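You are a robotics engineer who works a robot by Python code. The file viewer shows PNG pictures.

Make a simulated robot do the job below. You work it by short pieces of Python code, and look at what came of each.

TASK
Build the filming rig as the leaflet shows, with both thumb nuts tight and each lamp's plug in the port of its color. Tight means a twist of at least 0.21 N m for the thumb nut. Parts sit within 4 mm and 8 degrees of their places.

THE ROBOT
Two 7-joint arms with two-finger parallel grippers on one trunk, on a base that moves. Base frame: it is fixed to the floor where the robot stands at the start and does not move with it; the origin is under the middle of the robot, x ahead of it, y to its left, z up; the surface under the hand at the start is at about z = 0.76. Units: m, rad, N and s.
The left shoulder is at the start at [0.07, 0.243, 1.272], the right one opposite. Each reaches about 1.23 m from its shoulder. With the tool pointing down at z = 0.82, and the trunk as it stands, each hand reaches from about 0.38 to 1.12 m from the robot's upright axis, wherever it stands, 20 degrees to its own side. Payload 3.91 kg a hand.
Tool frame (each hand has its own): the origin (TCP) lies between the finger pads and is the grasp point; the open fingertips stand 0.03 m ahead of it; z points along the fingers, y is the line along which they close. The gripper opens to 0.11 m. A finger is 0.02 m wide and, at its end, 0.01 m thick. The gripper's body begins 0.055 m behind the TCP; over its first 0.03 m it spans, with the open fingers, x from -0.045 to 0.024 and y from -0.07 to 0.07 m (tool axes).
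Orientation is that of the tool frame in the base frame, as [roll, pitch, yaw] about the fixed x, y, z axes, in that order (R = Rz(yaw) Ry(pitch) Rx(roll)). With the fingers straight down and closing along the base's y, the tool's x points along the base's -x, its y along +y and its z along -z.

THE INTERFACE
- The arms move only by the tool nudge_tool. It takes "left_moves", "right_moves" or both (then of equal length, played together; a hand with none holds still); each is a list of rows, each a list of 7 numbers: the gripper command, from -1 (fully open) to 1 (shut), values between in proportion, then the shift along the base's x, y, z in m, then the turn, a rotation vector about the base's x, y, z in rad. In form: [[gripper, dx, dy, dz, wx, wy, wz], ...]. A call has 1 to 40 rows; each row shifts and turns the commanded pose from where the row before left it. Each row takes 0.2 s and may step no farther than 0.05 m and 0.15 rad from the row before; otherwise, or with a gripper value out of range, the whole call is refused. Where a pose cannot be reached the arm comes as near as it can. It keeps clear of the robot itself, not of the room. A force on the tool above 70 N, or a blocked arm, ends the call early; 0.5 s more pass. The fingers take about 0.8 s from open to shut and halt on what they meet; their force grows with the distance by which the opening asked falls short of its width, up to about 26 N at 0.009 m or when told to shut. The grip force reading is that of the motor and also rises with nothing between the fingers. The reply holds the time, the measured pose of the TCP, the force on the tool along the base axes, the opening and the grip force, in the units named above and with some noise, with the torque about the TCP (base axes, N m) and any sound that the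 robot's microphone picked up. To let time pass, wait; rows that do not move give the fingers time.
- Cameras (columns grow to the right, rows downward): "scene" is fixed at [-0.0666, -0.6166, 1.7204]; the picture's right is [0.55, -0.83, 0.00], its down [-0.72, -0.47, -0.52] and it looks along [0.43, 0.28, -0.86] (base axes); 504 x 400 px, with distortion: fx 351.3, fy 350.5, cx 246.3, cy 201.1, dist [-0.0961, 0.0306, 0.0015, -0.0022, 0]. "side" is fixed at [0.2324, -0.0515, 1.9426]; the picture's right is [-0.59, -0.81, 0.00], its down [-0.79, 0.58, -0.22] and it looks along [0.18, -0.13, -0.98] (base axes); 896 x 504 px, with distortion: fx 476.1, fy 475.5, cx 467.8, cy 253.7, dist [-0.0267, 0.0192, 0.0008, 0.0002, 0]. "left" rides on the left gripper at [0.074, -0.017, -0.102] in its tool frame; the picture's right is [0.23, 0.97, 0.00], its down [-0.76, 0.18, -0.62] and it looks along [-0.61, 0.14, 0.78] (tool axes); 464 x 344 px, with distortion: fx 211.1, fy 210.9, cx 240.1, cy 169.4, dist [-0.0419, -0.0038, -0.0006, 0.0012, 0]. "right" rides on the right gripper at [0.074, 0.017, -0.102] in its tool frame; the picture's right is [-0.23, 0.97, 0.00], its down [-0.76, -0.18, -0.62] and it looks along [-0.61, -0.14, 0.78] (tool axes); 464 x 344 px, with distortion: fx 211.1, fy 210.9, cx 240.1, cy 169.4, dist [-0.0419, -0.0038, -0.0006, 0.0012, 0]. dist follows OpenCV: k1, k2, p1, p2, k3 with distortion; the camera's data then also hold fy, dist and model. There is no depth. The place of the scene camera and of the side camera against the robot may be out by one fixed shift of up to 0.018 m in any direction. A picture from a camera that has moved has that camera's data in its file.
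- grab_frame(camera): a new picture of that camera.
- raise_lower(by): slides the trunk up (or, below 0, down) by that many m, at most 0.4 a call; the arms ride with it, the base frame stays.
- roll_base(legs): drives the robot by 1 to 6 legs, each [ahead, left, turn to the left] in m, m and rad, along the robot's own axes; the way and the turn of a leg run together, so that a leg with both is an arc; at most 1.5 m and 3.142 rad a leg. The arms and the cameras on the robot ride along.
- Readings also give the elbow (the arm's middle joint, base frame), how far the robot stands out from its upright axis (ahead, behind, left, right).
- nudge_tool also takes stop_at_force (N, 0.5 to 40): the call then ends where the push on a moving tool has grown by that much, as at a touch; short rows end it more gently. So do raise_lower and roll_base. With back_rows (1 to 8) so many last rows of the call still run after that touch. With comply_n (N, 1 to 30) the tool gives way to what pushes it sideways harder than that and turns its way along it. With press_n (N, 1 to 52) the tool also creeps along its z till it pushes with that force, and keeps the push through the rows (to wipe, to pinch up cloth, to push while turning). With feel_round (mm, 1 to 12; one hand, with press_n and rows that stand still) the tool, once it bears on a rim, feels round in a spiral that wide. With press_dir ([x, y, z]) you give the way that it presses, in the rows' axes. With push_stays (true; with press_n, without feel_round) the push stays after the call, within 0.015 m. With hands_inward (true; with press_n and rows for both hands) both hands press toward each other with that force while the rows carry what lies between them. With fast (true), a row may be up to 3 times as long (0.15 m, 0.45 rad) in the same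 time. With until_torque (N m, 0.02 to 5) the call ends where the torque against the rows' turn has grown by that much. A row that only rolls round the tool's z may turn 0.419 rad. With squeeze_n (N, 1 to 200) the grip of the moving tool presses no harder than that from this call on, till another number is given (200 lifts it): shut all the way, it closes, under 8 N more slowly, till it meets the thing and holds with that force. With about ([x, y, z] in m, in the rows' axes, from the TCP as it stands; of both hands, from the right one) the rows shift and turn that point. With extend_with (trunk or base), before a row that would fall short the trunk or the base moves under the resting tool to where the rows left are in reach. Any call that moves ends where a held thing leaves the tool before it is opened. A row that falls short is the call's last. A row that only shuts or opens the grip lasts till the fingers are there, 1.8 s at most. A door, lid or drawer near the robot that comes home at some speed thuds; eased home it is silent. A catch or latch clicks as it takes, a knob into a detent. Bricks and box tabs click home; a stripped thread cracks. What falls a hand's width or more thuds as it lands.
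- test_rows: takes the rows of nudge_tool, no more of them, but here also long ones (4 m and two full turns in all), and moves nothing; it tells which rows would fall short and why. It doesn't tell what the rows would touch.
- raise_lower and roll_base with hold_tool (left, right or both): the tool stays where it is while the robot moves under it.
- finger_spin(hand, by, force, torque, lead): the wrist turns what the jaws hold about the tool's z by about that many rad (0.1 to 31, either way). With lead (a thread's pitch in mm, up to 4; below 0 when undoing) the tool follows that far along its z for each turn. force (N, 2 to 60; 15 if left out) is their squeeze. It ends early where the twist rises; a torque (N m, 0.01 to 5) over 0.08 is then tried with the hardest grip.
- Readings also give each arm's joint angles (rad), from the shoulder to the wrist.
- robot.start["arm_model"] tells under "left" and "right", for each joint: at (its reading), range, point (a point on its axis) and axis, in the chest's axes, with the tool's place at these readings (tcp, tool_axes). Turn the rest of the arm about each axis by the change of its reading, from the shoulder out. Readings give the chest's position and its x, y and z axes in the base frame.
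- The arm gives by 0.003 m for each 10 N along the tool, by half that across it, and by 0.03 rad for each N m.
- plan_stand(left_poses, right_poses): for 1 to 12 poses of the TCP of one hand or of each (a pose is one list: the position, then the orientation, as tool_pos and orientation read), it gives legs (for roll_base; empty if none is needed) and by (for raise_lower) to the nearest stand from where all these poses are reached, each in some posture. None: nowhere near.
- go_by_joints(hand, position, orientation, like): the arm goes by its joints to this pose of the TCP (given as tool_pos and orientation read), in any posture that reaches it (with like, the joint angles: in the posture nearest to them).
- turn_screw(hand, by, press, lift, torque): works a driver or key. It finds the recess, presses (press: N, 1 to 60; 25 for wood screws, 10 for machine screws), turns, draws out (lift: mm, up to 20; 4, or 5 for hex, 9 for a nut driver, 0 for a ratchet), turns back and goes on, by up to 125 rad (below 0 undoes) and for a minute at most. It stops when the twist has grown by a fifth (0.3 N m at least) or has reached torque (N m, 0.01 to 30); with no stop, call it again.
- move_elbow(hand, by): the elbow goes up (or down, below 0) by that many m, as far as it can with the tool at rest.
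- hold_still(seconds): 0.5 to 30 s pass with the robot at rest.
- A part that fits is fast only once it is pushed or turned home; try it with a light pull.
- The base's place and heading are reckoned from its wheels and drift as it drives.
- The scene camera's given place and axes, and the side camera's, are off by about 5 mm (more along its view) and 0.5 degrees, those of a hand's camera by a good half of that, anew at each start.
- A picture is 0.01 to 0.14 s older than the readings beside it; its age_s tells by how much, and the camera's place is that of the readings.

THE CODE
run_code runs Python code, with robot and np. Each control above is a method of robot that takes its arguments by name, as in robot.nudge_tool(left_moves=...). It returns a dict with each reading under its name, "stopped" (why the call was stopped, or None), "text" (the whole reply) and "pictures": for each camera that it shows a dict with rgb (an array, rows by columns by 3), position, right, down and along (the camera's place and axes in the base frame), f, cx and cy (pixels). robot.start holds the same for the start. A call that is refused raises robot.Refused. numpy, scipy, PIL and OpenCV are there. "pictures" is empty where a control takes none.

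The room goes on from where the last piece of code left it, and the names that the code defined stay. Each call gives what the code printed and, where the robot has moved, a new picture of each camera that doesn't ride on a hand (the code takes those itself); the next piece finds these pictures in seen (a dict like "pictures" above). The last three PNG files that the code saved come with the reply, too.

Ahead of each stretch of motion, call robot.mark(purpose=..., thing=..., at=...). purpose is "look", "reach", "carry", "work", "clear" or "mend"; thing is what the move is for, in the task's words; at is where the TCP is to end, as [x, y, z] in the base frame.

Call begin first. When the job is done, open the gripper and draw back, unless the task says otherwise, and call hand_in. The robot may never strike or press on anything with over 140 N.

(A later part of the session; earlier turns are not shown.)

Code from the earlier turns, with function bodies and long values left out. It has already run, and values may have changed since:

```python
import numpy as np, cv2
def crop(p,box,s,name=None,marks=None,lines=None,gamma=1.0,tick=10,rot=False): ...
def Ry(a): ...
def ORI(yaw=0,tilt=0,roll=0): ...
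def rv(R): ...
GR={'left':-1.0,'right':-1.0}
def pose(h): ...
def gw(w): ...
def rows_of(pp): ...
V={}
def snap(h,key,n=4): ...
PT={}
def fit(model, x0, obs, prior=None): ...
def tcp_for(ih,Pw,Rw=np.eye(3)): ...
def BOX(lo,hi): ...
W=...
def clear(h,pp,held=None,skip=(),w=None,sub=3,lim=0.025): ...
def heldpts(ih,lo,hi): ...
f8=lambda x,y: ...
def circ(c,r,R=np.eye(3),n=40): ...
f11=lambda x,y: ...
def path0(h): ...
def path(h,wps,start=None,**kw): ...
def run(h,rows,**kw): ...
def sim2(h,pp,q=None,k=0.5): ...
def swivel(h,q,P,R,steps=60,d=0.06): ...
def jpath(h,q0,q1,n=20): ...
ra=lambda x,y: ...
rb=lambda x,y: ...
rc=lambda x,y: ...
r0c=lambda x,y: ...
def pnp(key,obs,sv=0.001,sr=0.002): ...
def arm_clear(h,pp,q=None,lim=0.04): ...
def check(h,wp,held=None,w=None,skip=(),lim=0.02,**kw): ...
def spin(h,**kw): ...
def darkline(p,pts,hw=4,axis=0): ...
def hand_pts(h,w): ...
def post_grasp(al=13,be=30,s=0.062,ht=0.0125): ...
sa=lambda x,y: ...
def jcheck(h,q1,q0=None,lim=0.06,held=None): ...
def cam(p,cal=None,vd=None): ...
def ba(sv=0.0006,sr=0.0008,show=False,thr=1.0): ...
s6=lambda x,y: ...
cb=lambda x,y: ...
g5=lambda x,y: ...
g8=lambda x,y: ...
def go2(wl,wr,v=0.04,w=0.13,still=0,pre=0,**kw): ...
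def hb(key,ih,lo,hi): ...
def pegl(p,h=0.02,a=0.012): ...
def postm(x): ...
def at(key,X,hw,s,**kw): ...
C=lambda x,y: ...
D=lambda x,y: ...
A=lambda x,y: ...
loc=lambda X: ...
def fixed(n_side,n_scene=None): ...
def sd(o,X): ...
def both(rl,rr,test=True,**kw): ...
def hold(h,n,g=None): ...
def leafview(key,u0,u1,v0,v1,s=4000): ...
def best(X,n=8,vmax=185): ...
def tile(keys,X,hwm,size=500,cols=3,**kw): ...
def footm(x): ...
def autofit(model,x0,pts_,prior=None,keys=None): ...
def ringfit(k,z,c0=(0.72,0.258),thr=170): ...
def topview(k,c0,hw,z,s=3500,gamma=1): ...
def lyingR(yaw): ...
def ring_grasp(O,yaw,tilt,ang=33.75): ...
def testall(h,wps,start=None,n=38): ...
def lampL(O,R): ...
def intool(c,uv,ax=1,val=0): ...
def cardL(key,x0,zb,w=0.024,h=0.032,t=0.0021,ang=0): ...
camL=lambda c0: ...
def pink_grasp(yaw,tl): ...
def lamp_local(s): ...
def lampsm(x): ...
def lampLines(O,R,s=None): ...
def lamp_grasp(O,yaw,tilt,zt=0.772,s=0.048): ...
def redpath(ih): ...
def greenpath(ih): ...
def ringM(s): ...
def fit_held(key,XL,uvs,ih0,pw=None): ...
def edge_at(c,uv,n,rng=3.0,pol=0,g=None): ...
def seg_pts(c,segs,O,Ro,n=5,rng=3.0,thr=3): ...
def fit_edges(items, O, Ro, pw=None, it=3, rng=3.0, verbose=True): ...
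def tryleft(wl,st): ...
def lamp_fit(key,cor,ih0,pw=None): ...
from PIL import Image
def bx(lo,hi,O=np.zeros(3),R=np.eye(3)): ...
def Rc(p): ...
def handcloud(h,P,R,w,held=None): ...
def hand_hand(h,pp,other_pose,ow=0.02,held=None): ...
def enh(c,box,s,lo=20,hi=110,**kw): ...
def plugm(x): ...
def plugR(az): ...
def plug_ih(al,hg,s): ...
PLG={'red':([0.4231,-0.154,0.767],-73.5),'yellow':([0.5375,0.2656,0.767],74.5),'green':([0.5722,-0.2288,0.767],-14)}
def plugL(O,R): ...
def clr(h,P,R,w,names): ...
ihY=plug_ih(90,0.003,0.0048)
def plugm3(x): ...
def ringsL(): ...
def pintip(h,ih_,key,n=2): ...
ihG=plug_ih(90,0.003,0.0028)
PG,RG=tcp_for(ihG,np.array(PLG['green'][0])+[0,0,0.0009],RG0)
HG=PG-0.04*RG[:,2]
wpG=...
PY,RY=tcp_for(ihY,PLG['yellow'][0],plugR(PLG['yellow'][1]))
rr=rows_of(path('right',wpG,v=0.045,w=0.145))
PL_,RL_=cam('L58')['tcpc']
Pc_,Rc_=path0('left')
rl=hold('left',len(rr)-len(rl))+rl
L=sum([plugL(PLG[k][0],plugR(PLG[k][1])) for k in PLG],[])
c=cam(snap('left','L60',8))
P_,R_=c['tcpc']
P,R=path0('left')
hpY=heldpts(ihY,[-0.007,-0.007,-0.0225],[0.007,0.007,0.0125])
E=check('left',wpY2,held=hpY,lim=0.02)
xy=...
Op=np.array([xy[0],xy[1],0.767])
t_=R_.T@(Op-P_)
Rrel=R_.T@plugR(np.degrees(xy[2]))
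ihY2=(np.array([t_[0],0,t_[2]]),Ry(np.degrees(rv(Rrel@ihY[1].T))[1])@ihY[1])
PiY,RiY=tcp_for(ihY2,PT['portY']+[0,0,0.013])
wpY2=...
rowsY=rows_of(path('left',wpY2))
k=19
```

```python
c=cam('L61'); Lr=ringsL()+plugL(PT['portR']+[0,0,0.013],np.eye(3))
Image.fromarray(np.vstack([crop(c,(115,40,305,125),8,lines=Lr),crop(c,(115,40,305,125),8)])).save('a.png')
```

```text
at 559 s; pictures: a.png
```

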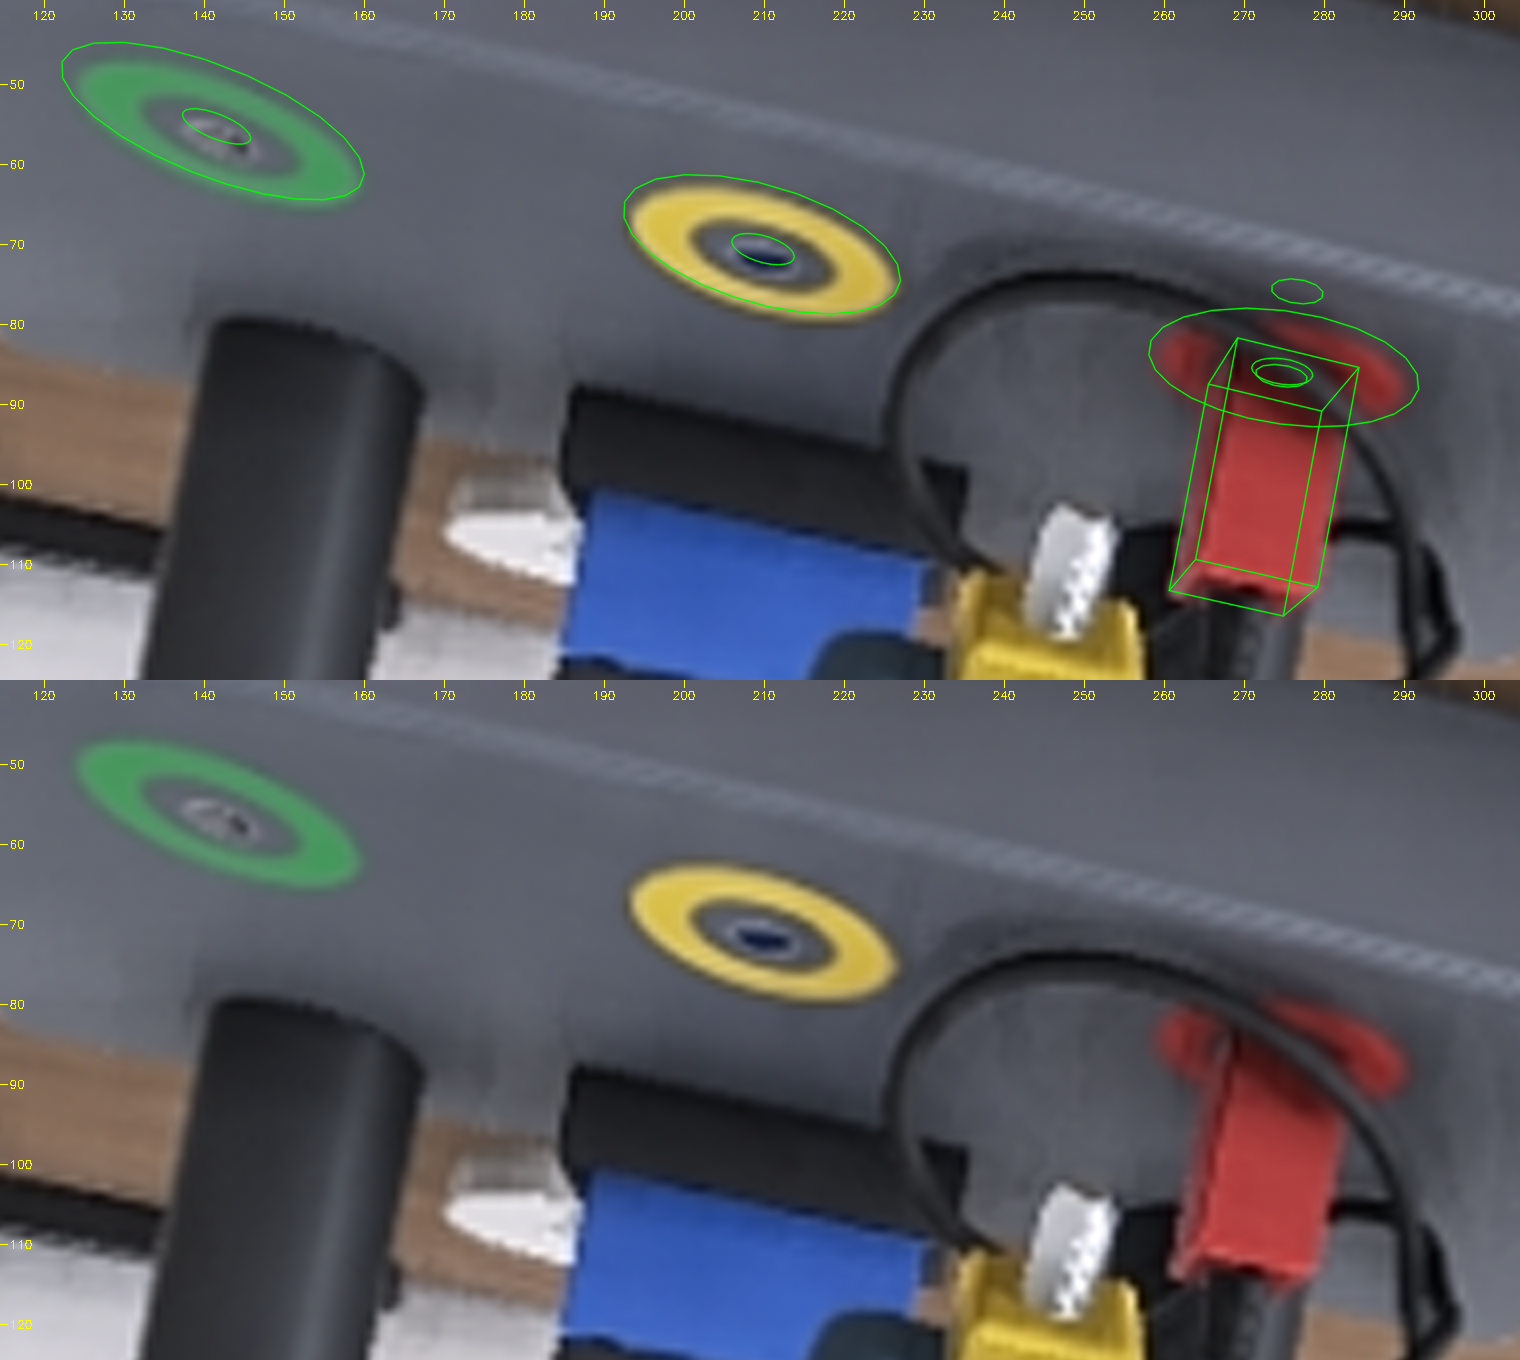

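```python
r=run('left',rowsY[19:]+hold('left',1))
tgtY=PT['portY']+[0.0005,0,0]
t=pintip('left',ihY2,'L62',4); e=tgtY-t; print('tip',t,'off',e*1e3)
robot.mark(purpose='work',thing='yellow plug',at=[float(x) for x in PiY])
if np.abs(e[:2]).max()>0.001 and not r['stopped']:
    dz=-max(0,min(0.003,-e[2]-0.003))
    r=run('left',[[1,float(e[0])*0.85,float(e[1])*0.85,float(dz),0,0,0],[1,0,0,0,0,0,0]])
    t=pintip('left',ihY2,'L63',4); e=tgtY-t; print('tip',t,'off',e*1e3)
fixed('S25'); c=cam('S25')
key='L63' if 'L63' in V else 'L62'; P_,R_=cam(key)['tcpc']; Lp=plugL(P_+R_@ihY2[0],R_@ihY2[1])+ringsL()
Image.fromarray(np.vstack([tile(['S25',key],PT['portY']+[0,0,0.01],0.045,size=600,cols=2,lines=Lp),tile(['S25',key],PT['portY']+[0,0,0.01],0.045,size=600,cols=2)])).save('a.png')
```

```text
left t 560.5 P [0.4196 0.0007 0.8238] z [ 1.    -0.006  0.015] y [ 0.006  1.    -0.007] F [0.0, -0.4, -0.5] T [-0.02, 0.0, -0.01] w 0.0129 gf 25.8
   q [0.456, 0.354, -1.831, 1.758, -1.187, -1.733, 1.834] el [0.2905, 0.4761, 0.9826] chest [0.0087, 0.0749, 1.4511]
   err mm [3.2 1.8 1.9] mrad [-7.2 -7.  -6. ]
tip [0.4438 0.0009 0.7982] off [-1.0086 -1.9404 -8.7018]
left t 560.9 P [ 0.4194 -0.0001  0.8215] z [ 1.    -0.007  0.016] y [ 0.007  1.    -0.007] F [-0.1, -0.5, 0.4] T [0.01, 0.02, 0.01] w 0.0129 gf 26.2
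   q [0.452, 0.349, -1.831, 1.749, -1.189, -1.733, 1.838] el [0.2912, 0.4726, 0.9785] chest [0.0089, 0.0749, 1.4511]
   err mm [3.9 2.6 2.6] mrad [-7.5 -8.  -7. ]
tip [ 0.4429 -0.0006  0.7951] off [-0.0427 -0.4349 -5.5464]
at 561 s; pictures: scene, side, a.png
```

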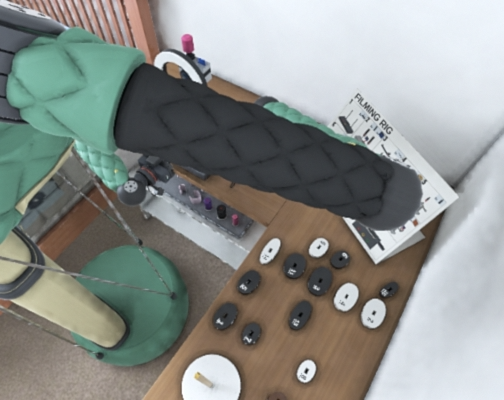

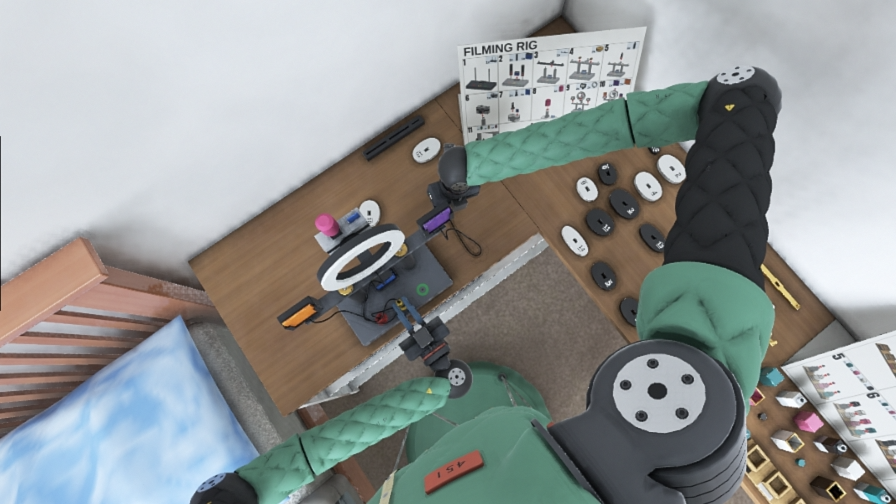

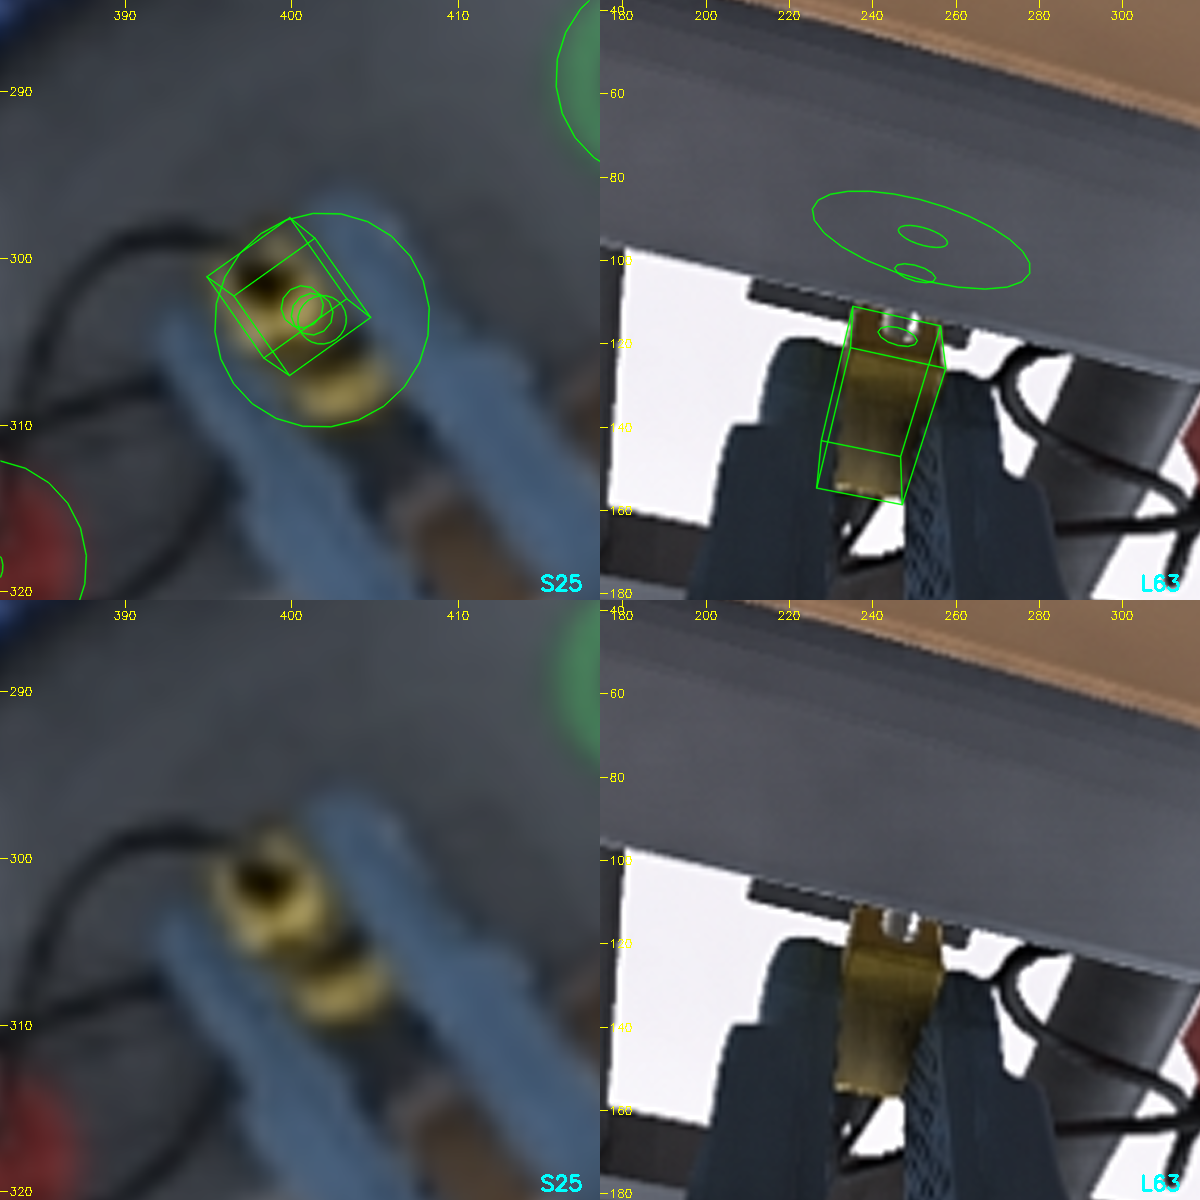

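```python
r=run('left',[[1,0,-0.0002,-0.002,0,0,0]]*2+[[1,0,0,-0.0015,0,0,0]]*8,stop_at_force=6)
t=pintip('left',ihY2,'L64',2); e=tgtY-t; print('tip',t,'off',e*1e3)
if e[2]>0.0015:
    r=run('left',[[1,0,0,-0.0015,0,0,0]]*9,stop_at_force=15)
    t=pintip('left',ihY2,'L65',6); e=tgtY-t; print('tip',t,'off',e*1e3)
    c=cam('L65'); P_,R_=c['tcpc']
    Image.fromarray(np.hstack([enh(c,(205,100,280,180),10,lo=0,hi=140,lines=plugL(P_+R_@ihY2[0],R_@ihY2[1]),tick=5),enh(c,(205,100,280,180),10,lo=0,hi=140,tick=5)])).save('a.png')
```

```text
>> stopped in row 6 (left hand): the force on the tool changed by as much as was asked; the commanded pose now lies on the row's line, as far along as the tool got
left t 562.6 P [ 0.4182 -0.0012  0.8114] z [ 1.    -0.004  0.012] y [ 0.004  1.    -0.006] F [-0.4, 0.7, -2.1] T [0.0, 0.07, 0.05] w 0.0129 gf 26.0
   q [0.443, 0.346, -1.827, 1.731, -1.19, -1.726, 1.848] el [0.2851, 0.4701, 0.9782] chest [0.0089, 0.0749, 1.451]
   err mm [2.7 1.9 0. ] mrad [-6.1 -4.2 -4. ]
tip [ 0.4418 -0.0013  0.786 ] off [1.0515 0.1971 3.5248]
  >> stopped in row 5 (left hand): the force on the tool changed by as much as was asked; the commanded pose now lies on the row's line, as far along as the tool got
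left t 564.2 P [ 0.4195 -0.001   0.8083] z [ 1.    -0.006  0.008] y [ 0.006  1.    -0.004] F [-1.3, 3.5, -5.4] T [0.07, 0.17, 0.1] w 0.0129 gf 25.4
   q [0.438, 0.346, -1.822, 1.724, -1.189, -1.723, 1.848] el [0.2827, 0.4704, 0.9745] chest [0.0102, 0.0754, 1.452]
   err mm [4.  2.1 0. ] mrad [-4.   0.3 -6. ]
tip [ 0.4426 -0.0012  0.783 ] off [0.2488 0.1169 6.5547]
at 564 s; pictures: scene, side, a.png
```

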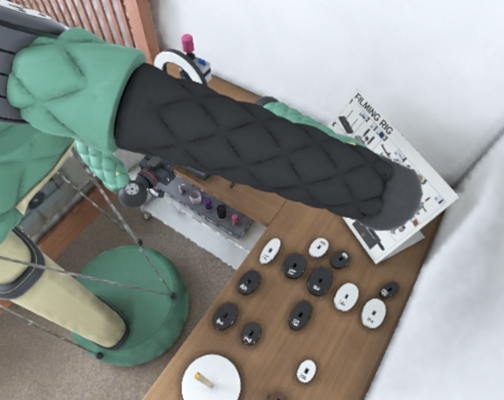

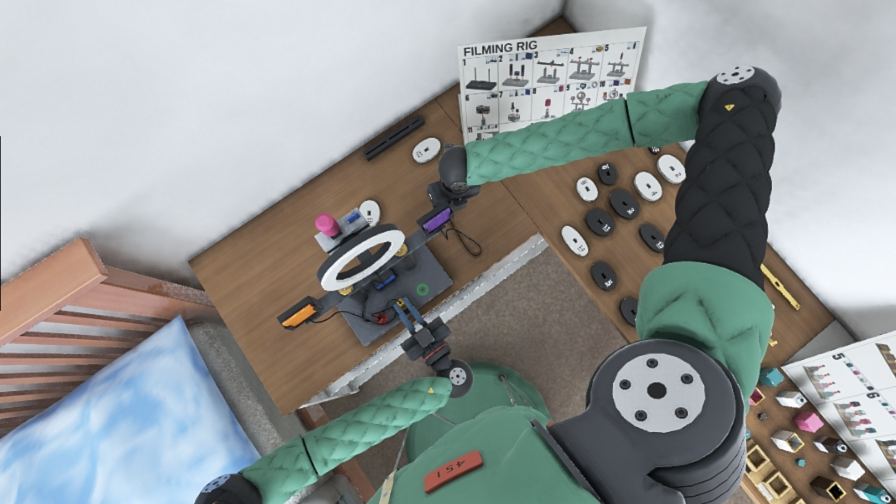

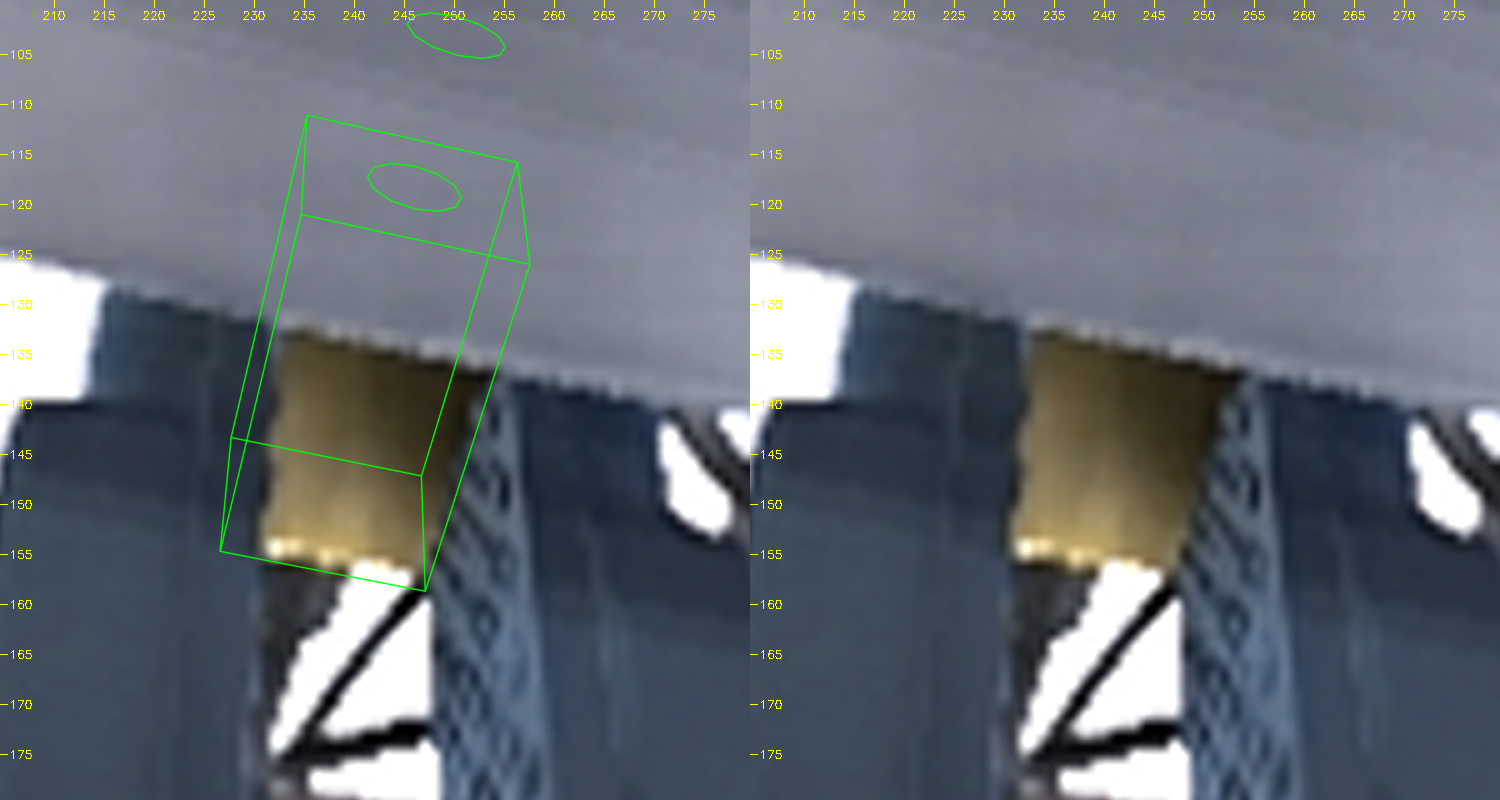

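```python
r=run('left',[[1,-0.0002,0.0006,-0.0015,0,0,0]]+[[1,0,0,-0.0015,0,0,0]]*7,stop_at_force=25)
t=pintip('left',ihY2,'L66',6); e=tgtY-t; print('tip',t,'off',e*1e3)
```

```text
>> heard: snap | stopped in row 8 (left hand): the force on the tool changed by as much as was asked; the commanded pose now lies on the row's line, as far along as the tool got
left t 566.4 P [ 0.4184 -0.0011  0.8072] z [ 1.    -0.003  0.019] y [ 0.003  1.    -0.005] F [-1.0, 1.1, 2.6] T [0.03, 0.0, 0.03] w 0.0129 gf 26.9
   q [0.431, 0.342, -1.819, 1.714, -1.203, -1.721, 1.854] el [0.2825, 0.4683, 0.9755] chest [0.0098, 0.0753, 1.452]
   err mm [3.1 1.4 0. ] mrad [ -5.2 -11.   -3. ]
tip [ 0.442  -0.0011  0.7807] off [0.7949 0.0707 8.8155]
at 566 s; pictures: scene, side
```

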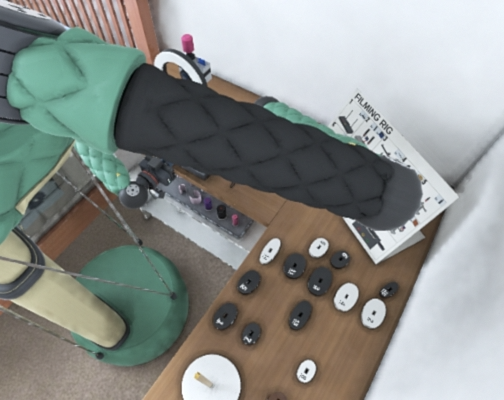

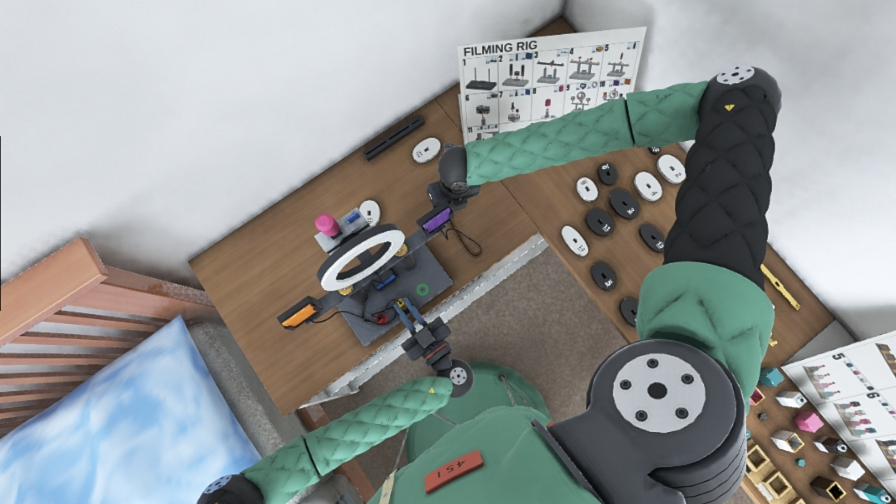

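```python
r=run('left',[[1,0,0,0.0005,0,0,0]]*2+hold('left',2))
W['plugYM']=BOX([0.435,-0.0085,0.79],[0.4495,0.006,0.828])
P,R=path0('left')
wpL=[(P+[-0.03,0,0.004],R,0.024),([0.35,0.03,0.84],ORI(-5,80),0.024),([0.32,0.25,0.92],ORI(-40,62),0.06)]
GR['left']=gw(0.024); E=check('left',wpL,lim=0.02); GR['left']=1.0; print(E[::3].round(2))
xg=fit(plugm3,[0.5727,-0.228,np.radians(-14)],[('R72',(1,-1,1),(228,99.6)),('R72',(1,1,1),(245,96.3)),('R72',(-1,1,1),(251.5,125.3)),('R72',(-1,-1,1),(235.5,128.3))])
```

```text
left t 567.3 P [ 0.4185 -0.0011  0.8073] z [1.    0.002 0.011] y [-0.002  1.    -0.004] F [0.2, 4.1, -2.6] T [0.08, 0.07, 0.12] w 0.0129 gf 25.7
   q [0.431, 0.344, -1.817, 1.716, -1.199, -1.719, 1.852] el [0.2825, 0.4683, 0.9755] chest [0.0099, 0.0757, 1.4521]
   err mm [ 3.2  1.4 -0.9] mrad [-3.5 -3.1  2. ]
10 rows every row is in reach
  clr ('fingers', 'cabR') -5.5 at [ 0.41  -0.003  0.809]
  clr ('fingers', 'plugYM') 3.5 at [ 0.41  -0.003  0.809]
  clr ('fingers', 'base') 7.9 at [ 0.41  -0.003  0.809]
sim2 elbow min [0.2377 0.4672 0.9706] max [0.2724 0.7952 1.2483] err 0.0 q [ 0.75  1.12 -2.12  2.37 -1.01 -0.89  1.74]
  arm []
[[ 0.27  0.47  0.97  0.    0.41  0.34 -1.81  1.72 -1.21 -1.72  1.83]
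 [ 0.26  0.57  1.01  0.    0.43  0.54 -1.88  2.03 -1.08 -1.59  1.73]
 [ 0.27  0.71  1.13  0.    0.59  0.86 -2.02  2.27 -1.01 -1.26  1.73]
 [ 0.24  0.8   1.25  0.    0.75  1.12 -2.12  2.37 -1.01 -0.89  1.74]]
x [ 0.572  -0.2277 -0.1884] res [ 15.8  -2.8 -18.2   4.6 -15.3   3.2  16.6  -3. ]
at 567 s; pictures: scene, side
```

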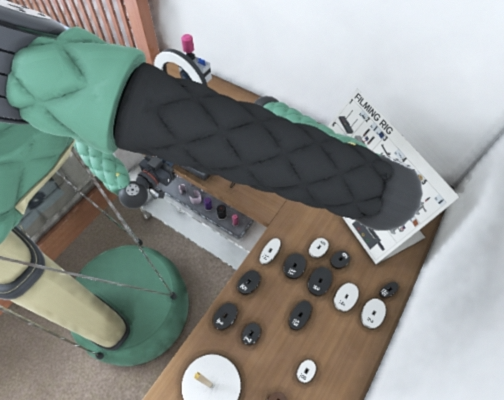

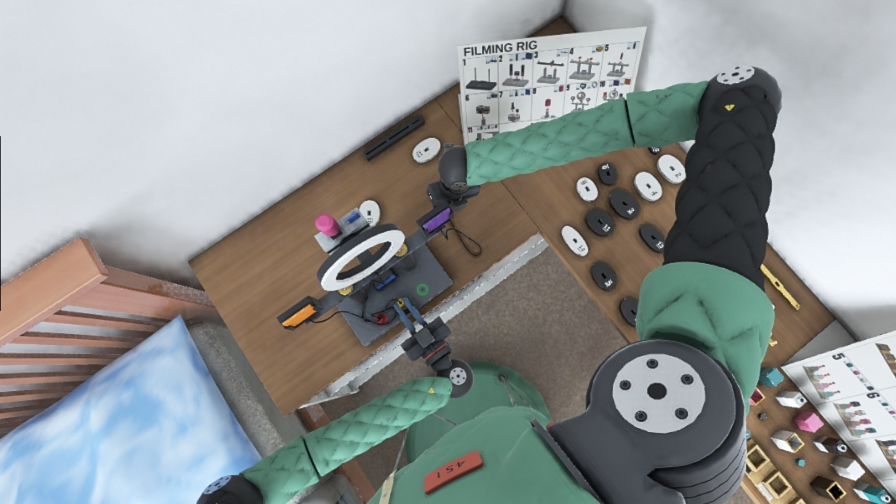

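```python
robot.mark(purpose='clear',thing='yellow plug',at=[0.32,0.2,0.885])
r=run('left',[[1,0,0.0006,-0.0005,0,0,0],[gw(0.024),0,0,0,0,0,0]])
P,R=path0('left')
wpL=[(P+[-0.032,0,0.004],R,0.024),([0.345,0.03,0.835],ORI(-5,82),0.024),([0.32,0.2,0.885],ORI(-35,66),0.11)]
rl=rows_of(path('left',wpL,v=0.035))
P_,R_=cam('R72')['tcpc']; Pc_,Rc_=path0('right'); tgt=PG+[-0.0004,0,0.0003]; dd=tgt-P_; print(dd)
rr=rows_of(path('right',[(Pc_+dd*[1,0.7,0.6]+[0,0,0.0005],RG),(Pc_+dd+[0,0,0.001],RG)],n=6))
rr=hold('right',len(rl)-len(rr))+rr
robot.mark(purpose='reach',thing='green plug',at=[float(x) for x in tgt])
r=both(rl+[[rl[-1][0],0,0,0,0,0,0]],rr)
c=cam(snap('right','R73',8)); snap('left','L67',8); fixed('S26','C19'); print((c['tcpc'][0]-tgt)*1e3)
L=plugL(PLG['green'][0],plugR(PLG['green'][1]))
Image.fromarray(tile(['R73'],PLG['green'][0],0.035,size=800,cols=1,lines=L)).save('a.png')
Image.fromarray(cv2.resize(V['L67']['rgb'],None,fx=3,fy=3,interpolation=cv2.INTER_CUBIC)).save('b.png')
```

```text
left t 568.0 P [ 0.4188 -0.0015  0.807 ] z [ 1.    -0.005  0.013] y [ 0.005  1.    -0.008] F [0.0, -0.2, 0.3] T [0.01, -0.06, 0.01] w 0.0238 gf 0.1
   q [0.431, 0.344, -1.817, 1.716, -1.201, -1.714, 1.859] el [0.279, 0.4697, 0.9778] chest [0.0097, 0.075, 1.4522]
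   err mm [ 3.5  0.4 -0.7] mrad [-7.8 -4.4 -5. ]
[ 0.0032  0.0048 -0.0389]
left t 571.1 P [0.3279 0.2007 0.8849] z [ 0.749 -0.528 -0.401] y [ 0.572  0.82  -0.011] F [-0.3, 0.8, -0.1] T [-0.02, 0.0, -0.04] w 0.1101 gf 0.1
   q [0.695, 0.949, -2.122, 2.279, -1.059, -1.087, 1.808] el [0.276, 0.7428, 1.1777] chest [0.0088, 0.0782, 1.452]
   err [ 7.9  0.7 -0.1]
right t 571.1 P [ 0.5696 -0.2325  0.7972] z [ 0.034  0.14  -0.99 ] y [-0.242 -0.959 -0.144] F [0.0, 0.3, -0.4] T [0.01, -0.02, -0.02] w 0.024 gf 0.1
   q [0.843, 1.023, -1.611, 1.866, 1.011, -0.939, -1.916] el [0.3012, -0.6041, 1.2408] chest [0.0088, 0.0782, 1.452]
   err [-1.1 -0.9  0.6]
[ 1.471  -1.479   1.4301]
at 571 s; pictures: scene, side, a.png, b.png
```

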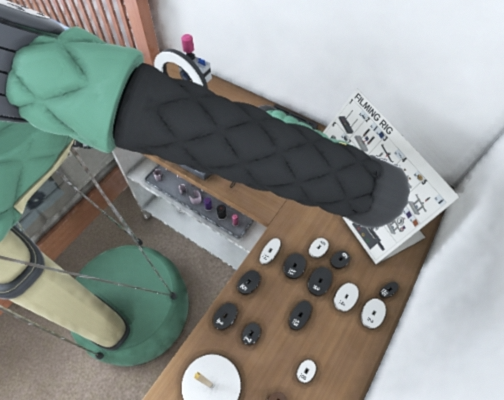

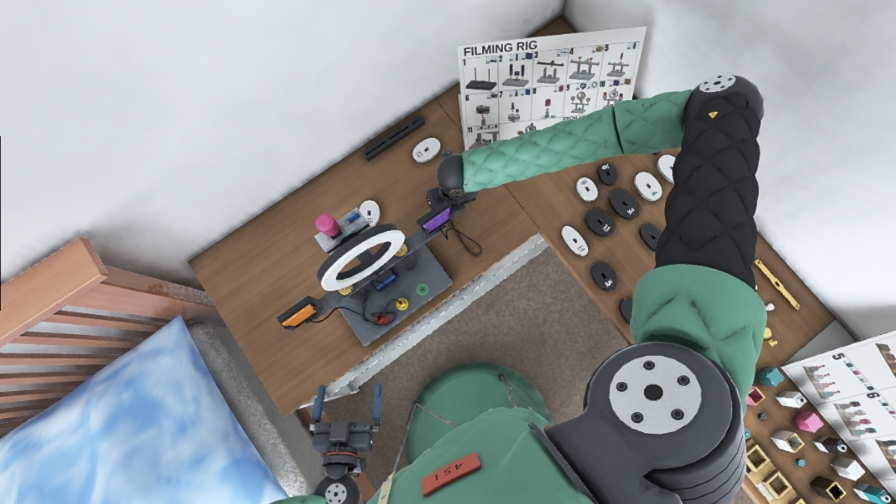

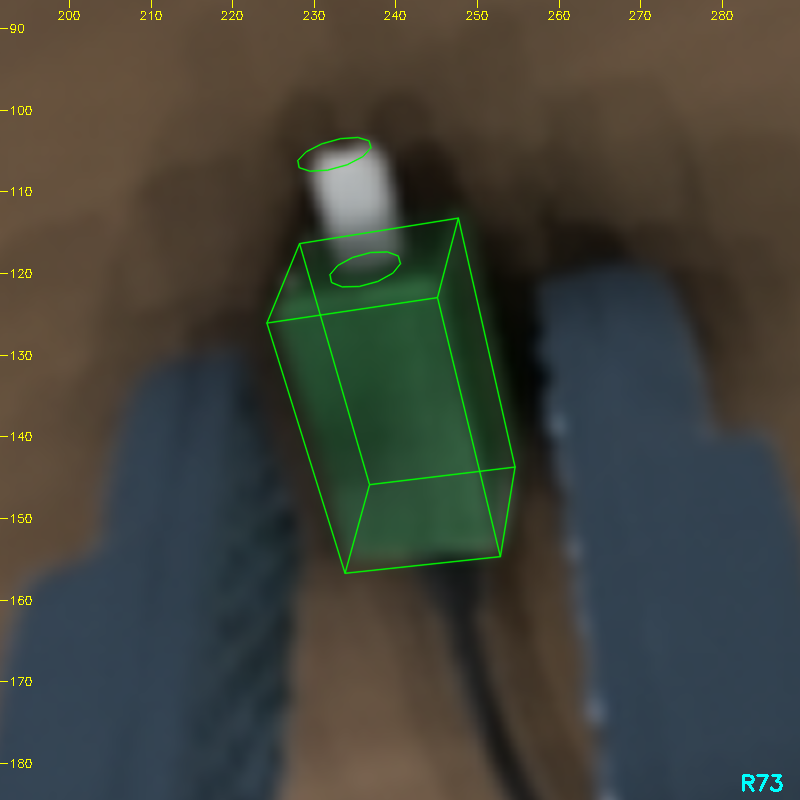

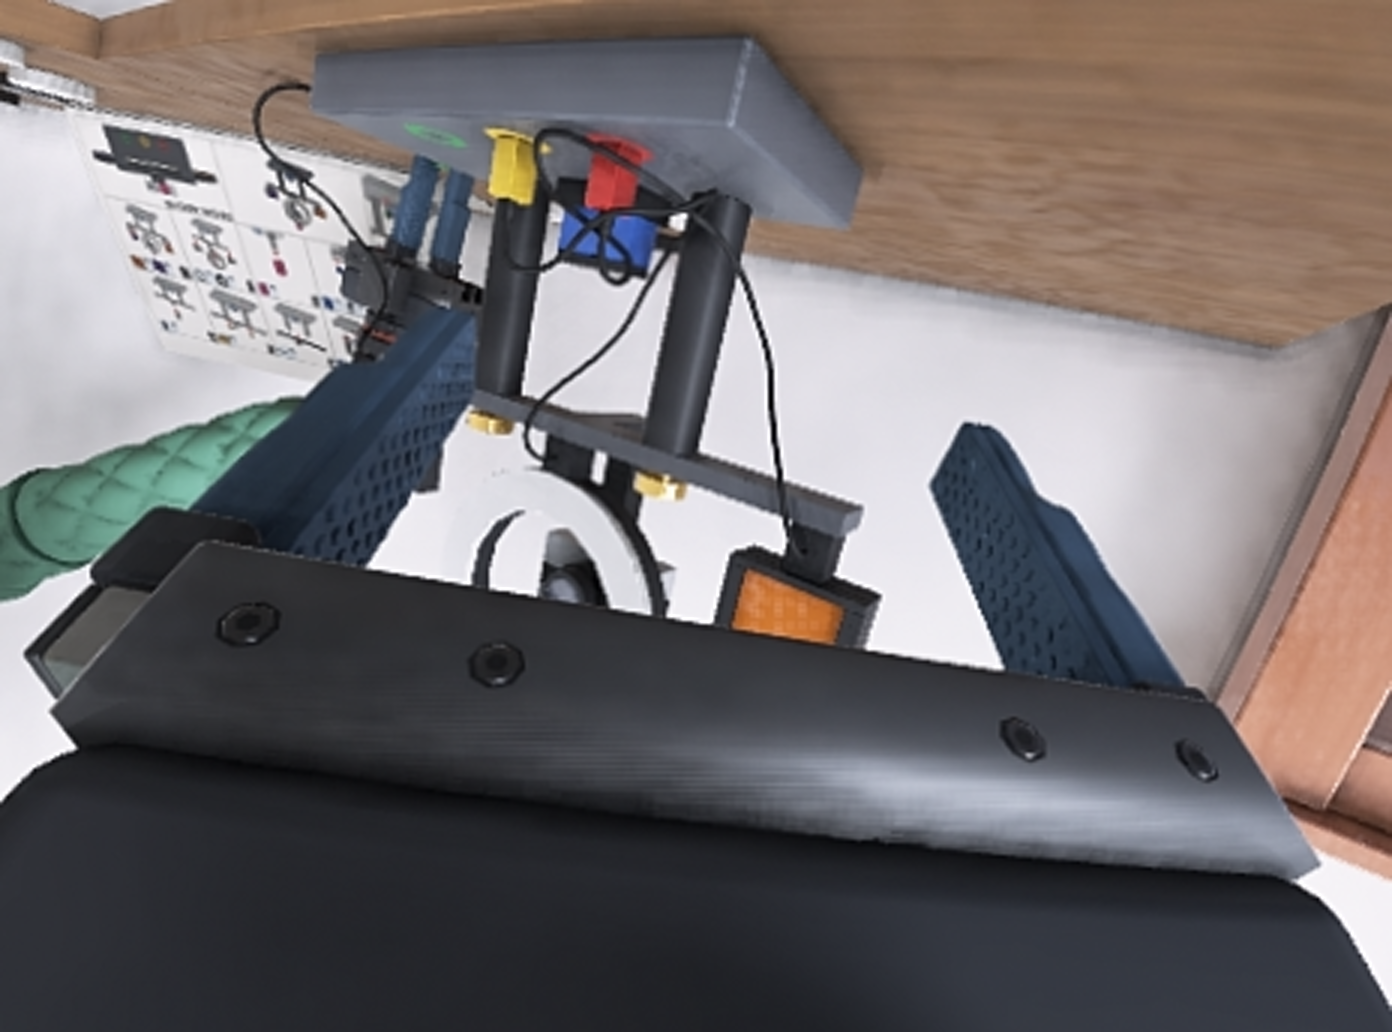

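```python
r=run('right',[[gw(0.024),-0.0007,0.0008,-0.0018,0,0,0],[1,0,0,0,0,0,0]],squeeze_n=200)
c=cam(snap('right','R74',8)); P_,R_=c['tcpc']; print(P_)
Image.fromarray(np.hstack([enh(c,(205,95,280,175),10,lo=0,hi=160,lines=plugL(P_+R_@ihG[0],R_@ihG[1]),tick=5),enh(c,(205,95,280,175),10,lo=0,hi=160,tick=5)])).save('a.png')
```

```text
right t 572.0 P [ 0.5684 -0.2321  0.7952] z [ 0.033  0.14  -0.99 ] y [-0.242 -0.959 -0.144] F [-0.6, 0.0, 0.9] T [0.03, 0.05, -0.01] w 0.0129 gf 26.2
   q [0.841, 1.019, -1.613, 1.864, 1.009, -0.939, -1.915] el [0.3017, -0.6017, 1.2417] chest [0.0087, 0.0781, 1.452]
   err mm [-1.6 -1.3  0.4] mrad [ 5.3  0.7 -2.7]
[ 0.5685 -0.2322  0.7949]
at 572 s; pictures: scene, side, a.png
```

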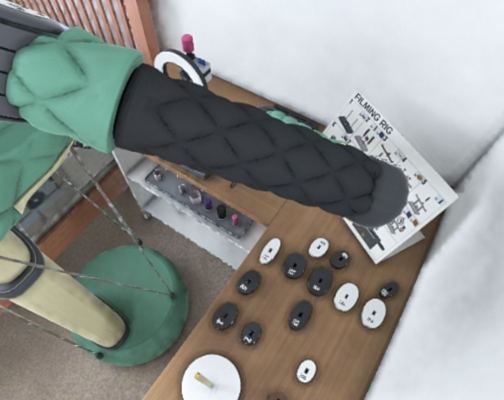

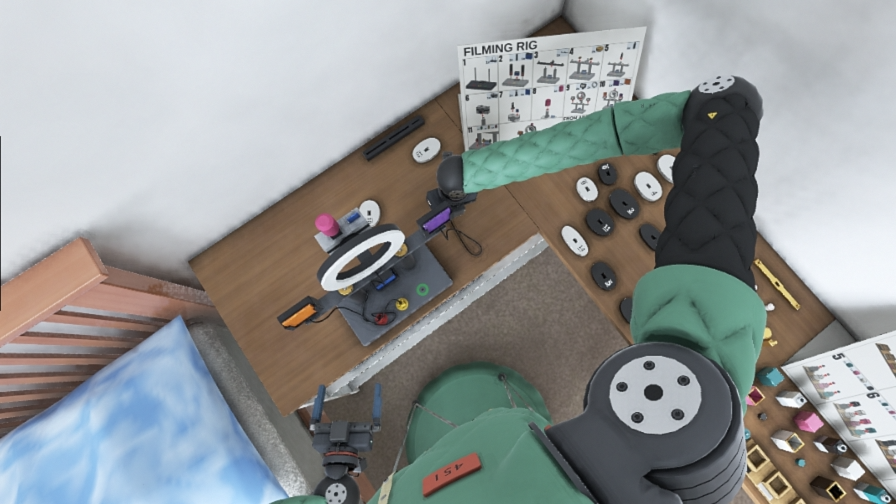

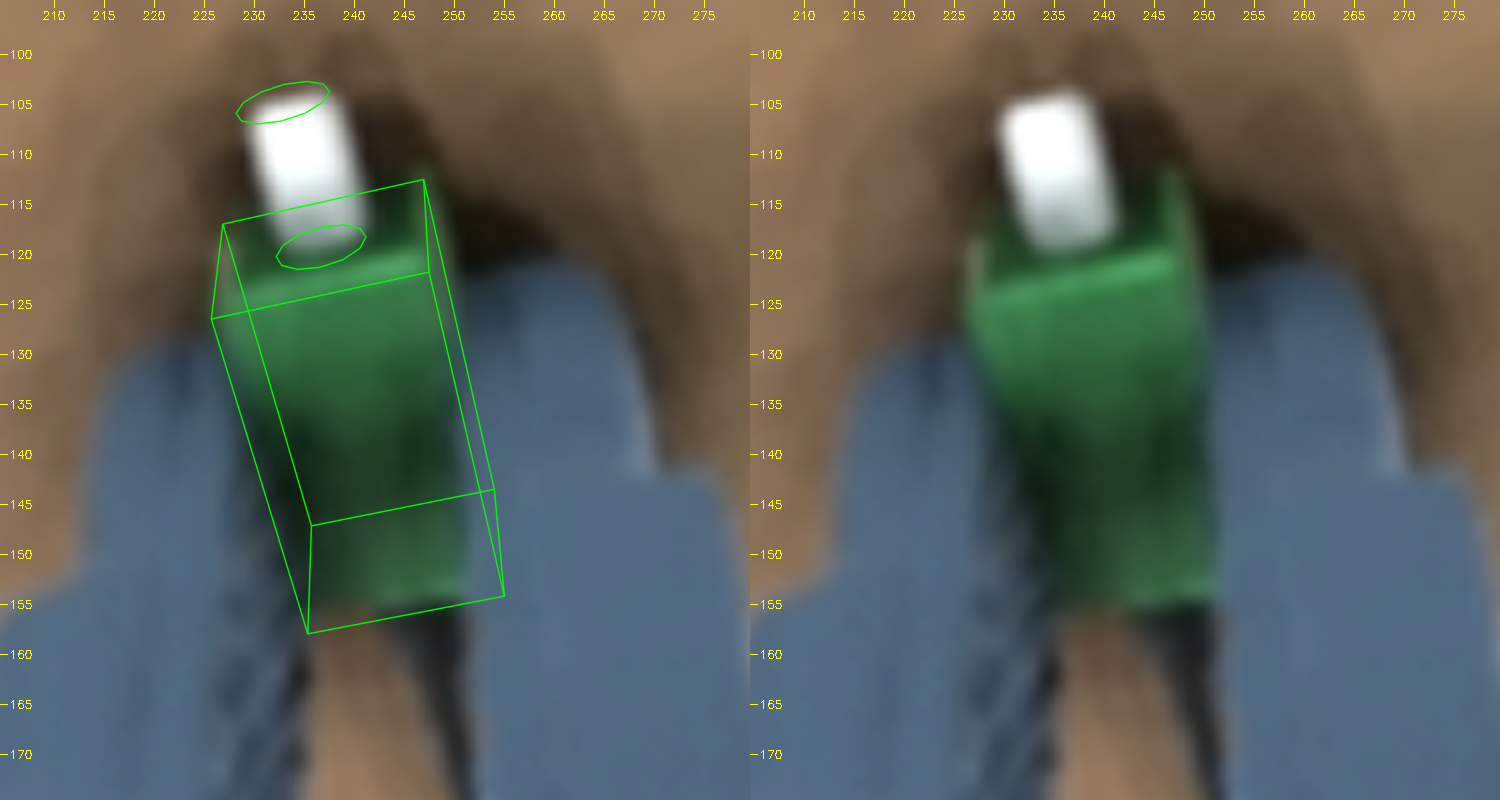

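```python
ihG2=(ihG[0]+[0.0005,0,0],ihG[1]); PiG,RiG=tcp_for(ihG2,PT['portG']+[0,0,0.013]); print(PiG,clr('right',PiG,RiG,0.022,['base','plugYM']))
hpG=heldpts(ihG2,[-0.007,-0.007,-0.0225],[0.007,0.007,0.0125])
P,R=path0('right')
wpG2=[(P-0.035*R[:,2]+[0,-0.003,0],R),([0.555,-0.285,0.865],ORI(150,0)),([0.455,-0.30,0.88],ORI(100,0)),([0.385,-0.21,0.885],ORI(45,5)),([0.375,-0.10,0.875],ORI(3,35)),([0.385,-0.064,0.848],ORI(0,72)),(PiG+[-0.002,0,0.016],RiG)]
E=check('right',wpG2,held=hpG,lim=0.02,v=0.045,w=0.145); pp=path('right',wpG2,v=0.045,w=0.145); arm_clear('right',pp,lim=0.09); print(E[::3].round(2)); print(hand_hand('right',pp,pose('left'),0.11))
```

```text
[ 0.4151 -0.0611  0.8059] {'base': np.float64(4.9), 'plugYM': np.float64(24.9)}
34 rows every row is in reach
  clr ('fingers', 'cabR') -7.4 at [ 0.413 -0.061  0.822]
  clr ('fingers', 'table') -0.9 at [ 0.57  -0.232  0.8  ]
  clr ('fingers', 'plugYM') 4.6 at [ 0.405 -0.062  0.829]
  clr ('held', 'table') 5.6 at [ 0.57  -0.232  0.8  ]
  clr ('held', 'base') 5.9 at [ 0.413 -0.061  0.822]
  clr ('body', 'lampRM') 15.6 at [ 0.57  -0.232  0.8  ]
  clr ('body', 'cabG') 18.6 at [ 0.427 -0.264  0.882]
sim2 elbow min [ 0.1052 -0.6641  1.034 ] max [ 0.3017 -0.5013  1.3059] err 0.0 q [ 0.09  0.74 -1.39  1.92 -1.42 -1.36  1.94]
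  arm [(('fore', 'lampRM'), 23), (('fore', 'filtRM'), 39)]
sim2 elbow min [ 0.1053 -0.6639  1.0339] max [ 0.3016 -0.5012  1.3048] err 0.0 q [ 0.09  0.74 -1.39  1.92 -1.42 -1.36  1.94]
  arm [(('fore', 'lampRM'), 23), (('fore', 'filtRM'), 39), (('fore', 'cabG'), 53), (('upper', 'stand'), 64), (('fore', 'pR'), 65), (('fore', 'bar'), 68), (('fore', 'stand'), 77), (('upper', 'wallR'), 87)]
[[ 0.3  -0.61  1.25  0.    0.86  1.03 -1.61  1.87  1.03 -0.96 -1.93]
 [ 0.28 -0.63  1.28  0.    0.89  1.12 -1.58  1.96  1.02 -1.13 -1.65]
 [ 0.25 -0.65  1.29  0.    0.83  1.18 -1.55  2.05  0.98 -1.13 -1.25]
 [ 0.21 -0.66  1.3   0.    0.76  1.24 -1.52  2.12  0.93 -1.13 -0.84]
 [ 0.2  -0.66  1.3   0.    0.69  1.25 -1.49  2.19  0.87 -1.13 -0.4 ]
 [ 0.2  -0.66  1.28  0.    0.62  1.22 -1.46  2.26  0.78 -1.14  0.06]
 [ 0.19 -0.65  1.25  0.    0.53  1.19 -1.42  2.32  0.64 -1.16  0.52]
 [ 0.18 -0.63  1.21  0.    0.39  1.12 -1.38  2.36  0.27 -1.16  0.98]
 [ 0.16 -0.59  1.14  0.    0.24  0.99 -1.33  2.36 -0.11 -1.29  1.36]
 [ 0.12 -0.56  1.09  0.    0.13  0.9  -1.35  2.27 -0.62 -1.3   1.56]
 [ 0.11 -0.53  1.06  0.    0.07  0.81 -1.38  2.11 -1.11 -1.32  1.76]
 [ 0.11 -0.5   1.03  0.    0.09  0.74 -1.39  1.92 -1.42 -1.36  1.94]]
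(np.float64(0.13447362484040917), array([ 0.397, -0.063,  0.837]))
at 572 s; pictures: scene, side
```

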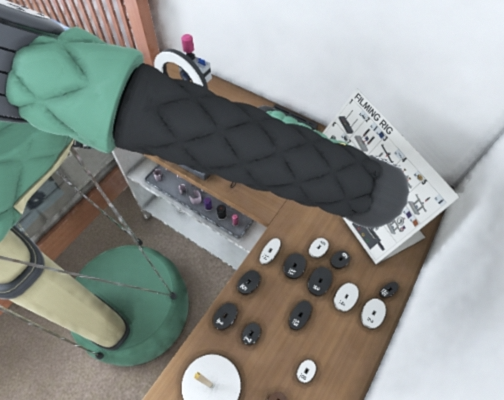

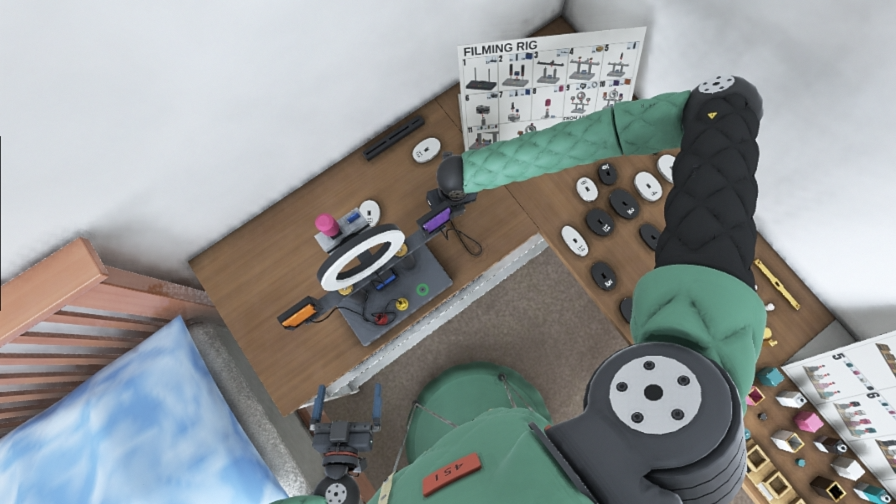

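```python
wpG2=[(P-0.035*R[:,2]+[0,-0.003,0],R),([0.555,-0.285,0.865],ORI(150,0)),([0.455,-0.30,0.88],ORI(95,0)),([0.385,-0.21,0.885],ORI(38,2)),([0.378,-0.10,0.878],ORI(-2,25)),([0.388,-0.064,0.848],ORI(0,72)),(PiG+[-0.002,0,0.016],RiG)]
pp=path('right',wpG2,v=0.045,w=0.145); clear('right',pp,hpG,w=0.014,lim=0.018); E=arm_clear('right',pp,lim=0.09); rowsG=rows_of(pp)
tilt=[np.degrees(np.arccos(-p[1][2,2])) for p in pp[1:]]; k=int(np.argmax(np.array(tilt)>42))+1; print(len(rowsG),k,E[k-1,:3],E[-1,:3],robot.test_rows(right_moves=rowsG)['text'])
robot.mark(purpose='carry',thing='green plug',at=[float(x) for x in PiG+[0,0,0.016]])
r=run('right',rowsG[:k]); snap('right','R75',4); snap('left','L68',4); fixed('S27')
Image.fromarray(np.hstack([cv2.resize(V[k_]['rgb'],None,fx=2,fy=2,interpolation=cv2.INTER_CUBIC) for k_ in('R75','L68')])).save('a.png')
Image.fromarray(topview('S27',[0.47,-0.08],0.2,0.79,s=3000)).save('b.png')
```

```text
clr ('held', 'table') 5.6 at [ 0.57  -0.232  0.8  ]
  clr ('held', 'base') 5.9 at [ 0.413 -0.061  0.822]
  clr ('fingers', 'table') 8.3 at [ 0.57  -0.232  0.8  ]
  clr ('body', 'lampRM') 15.6 at [ 0.57  -0.232  0.8  ]
  clr ('body', 'cabG') 16.1 at [ 0.421 -0.256  0.882]
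sim2 elbow min [ 0.1314 -0.6635  1.0395] max [ 0.3017 -0.5039  1.3028] err 0.0 q [ 0.16  0.75 -1.47  1.92 -1.39 -1.41  1.95]
  arm [(('fore', 'lampRM'), 23), (('fore', 'filtRM'), 39), (('fore', 'cabG'), 53), (('fore', 'pR'), 64), (('fore', 'bar'), 68), (('upper', 'wallR'), 88), (('upper', 'stand'), 89)]
code241:3: RuntimeWarning: invalid value encountered in arccos
  tilt=[np.degrees(np.arccos(-p[1][2,2])) for p in pp[1:]]; k=int(np.argmax(np.array(tilt)>42))+1; print(len(rowsG),k,E[k-1,:3],E[-1,:3],robot.test_rows(right_moves=rowsG)['text'])
32 26 [ 0.1514 -0.5615  1.0979] [ 0.138  -0.5039  1.0395] every row is in reach
right t 578.4 P [ 0.3828 -0.0838  0.8629] z [ 0.736 -0.017 -0.676] y [0.023 1.    0.   ] F [0.5, -0.5, -0.5] T [0.02, 0.03, 0.0] w 0.0128 gf 26.0
   q [0.206, 0.895, -1.403, 2.295, -0.504, -1.379, 1.578] el [0.1521, -0.5632, 1.0951] chest [0.0063, 0.0799, 1.4512]
   err mm [ 0.  -1.  -0.8] mrad [-3.2 -0.1 -4.9]
at 578 s; pictures: scene, side, a.png, b.png
```

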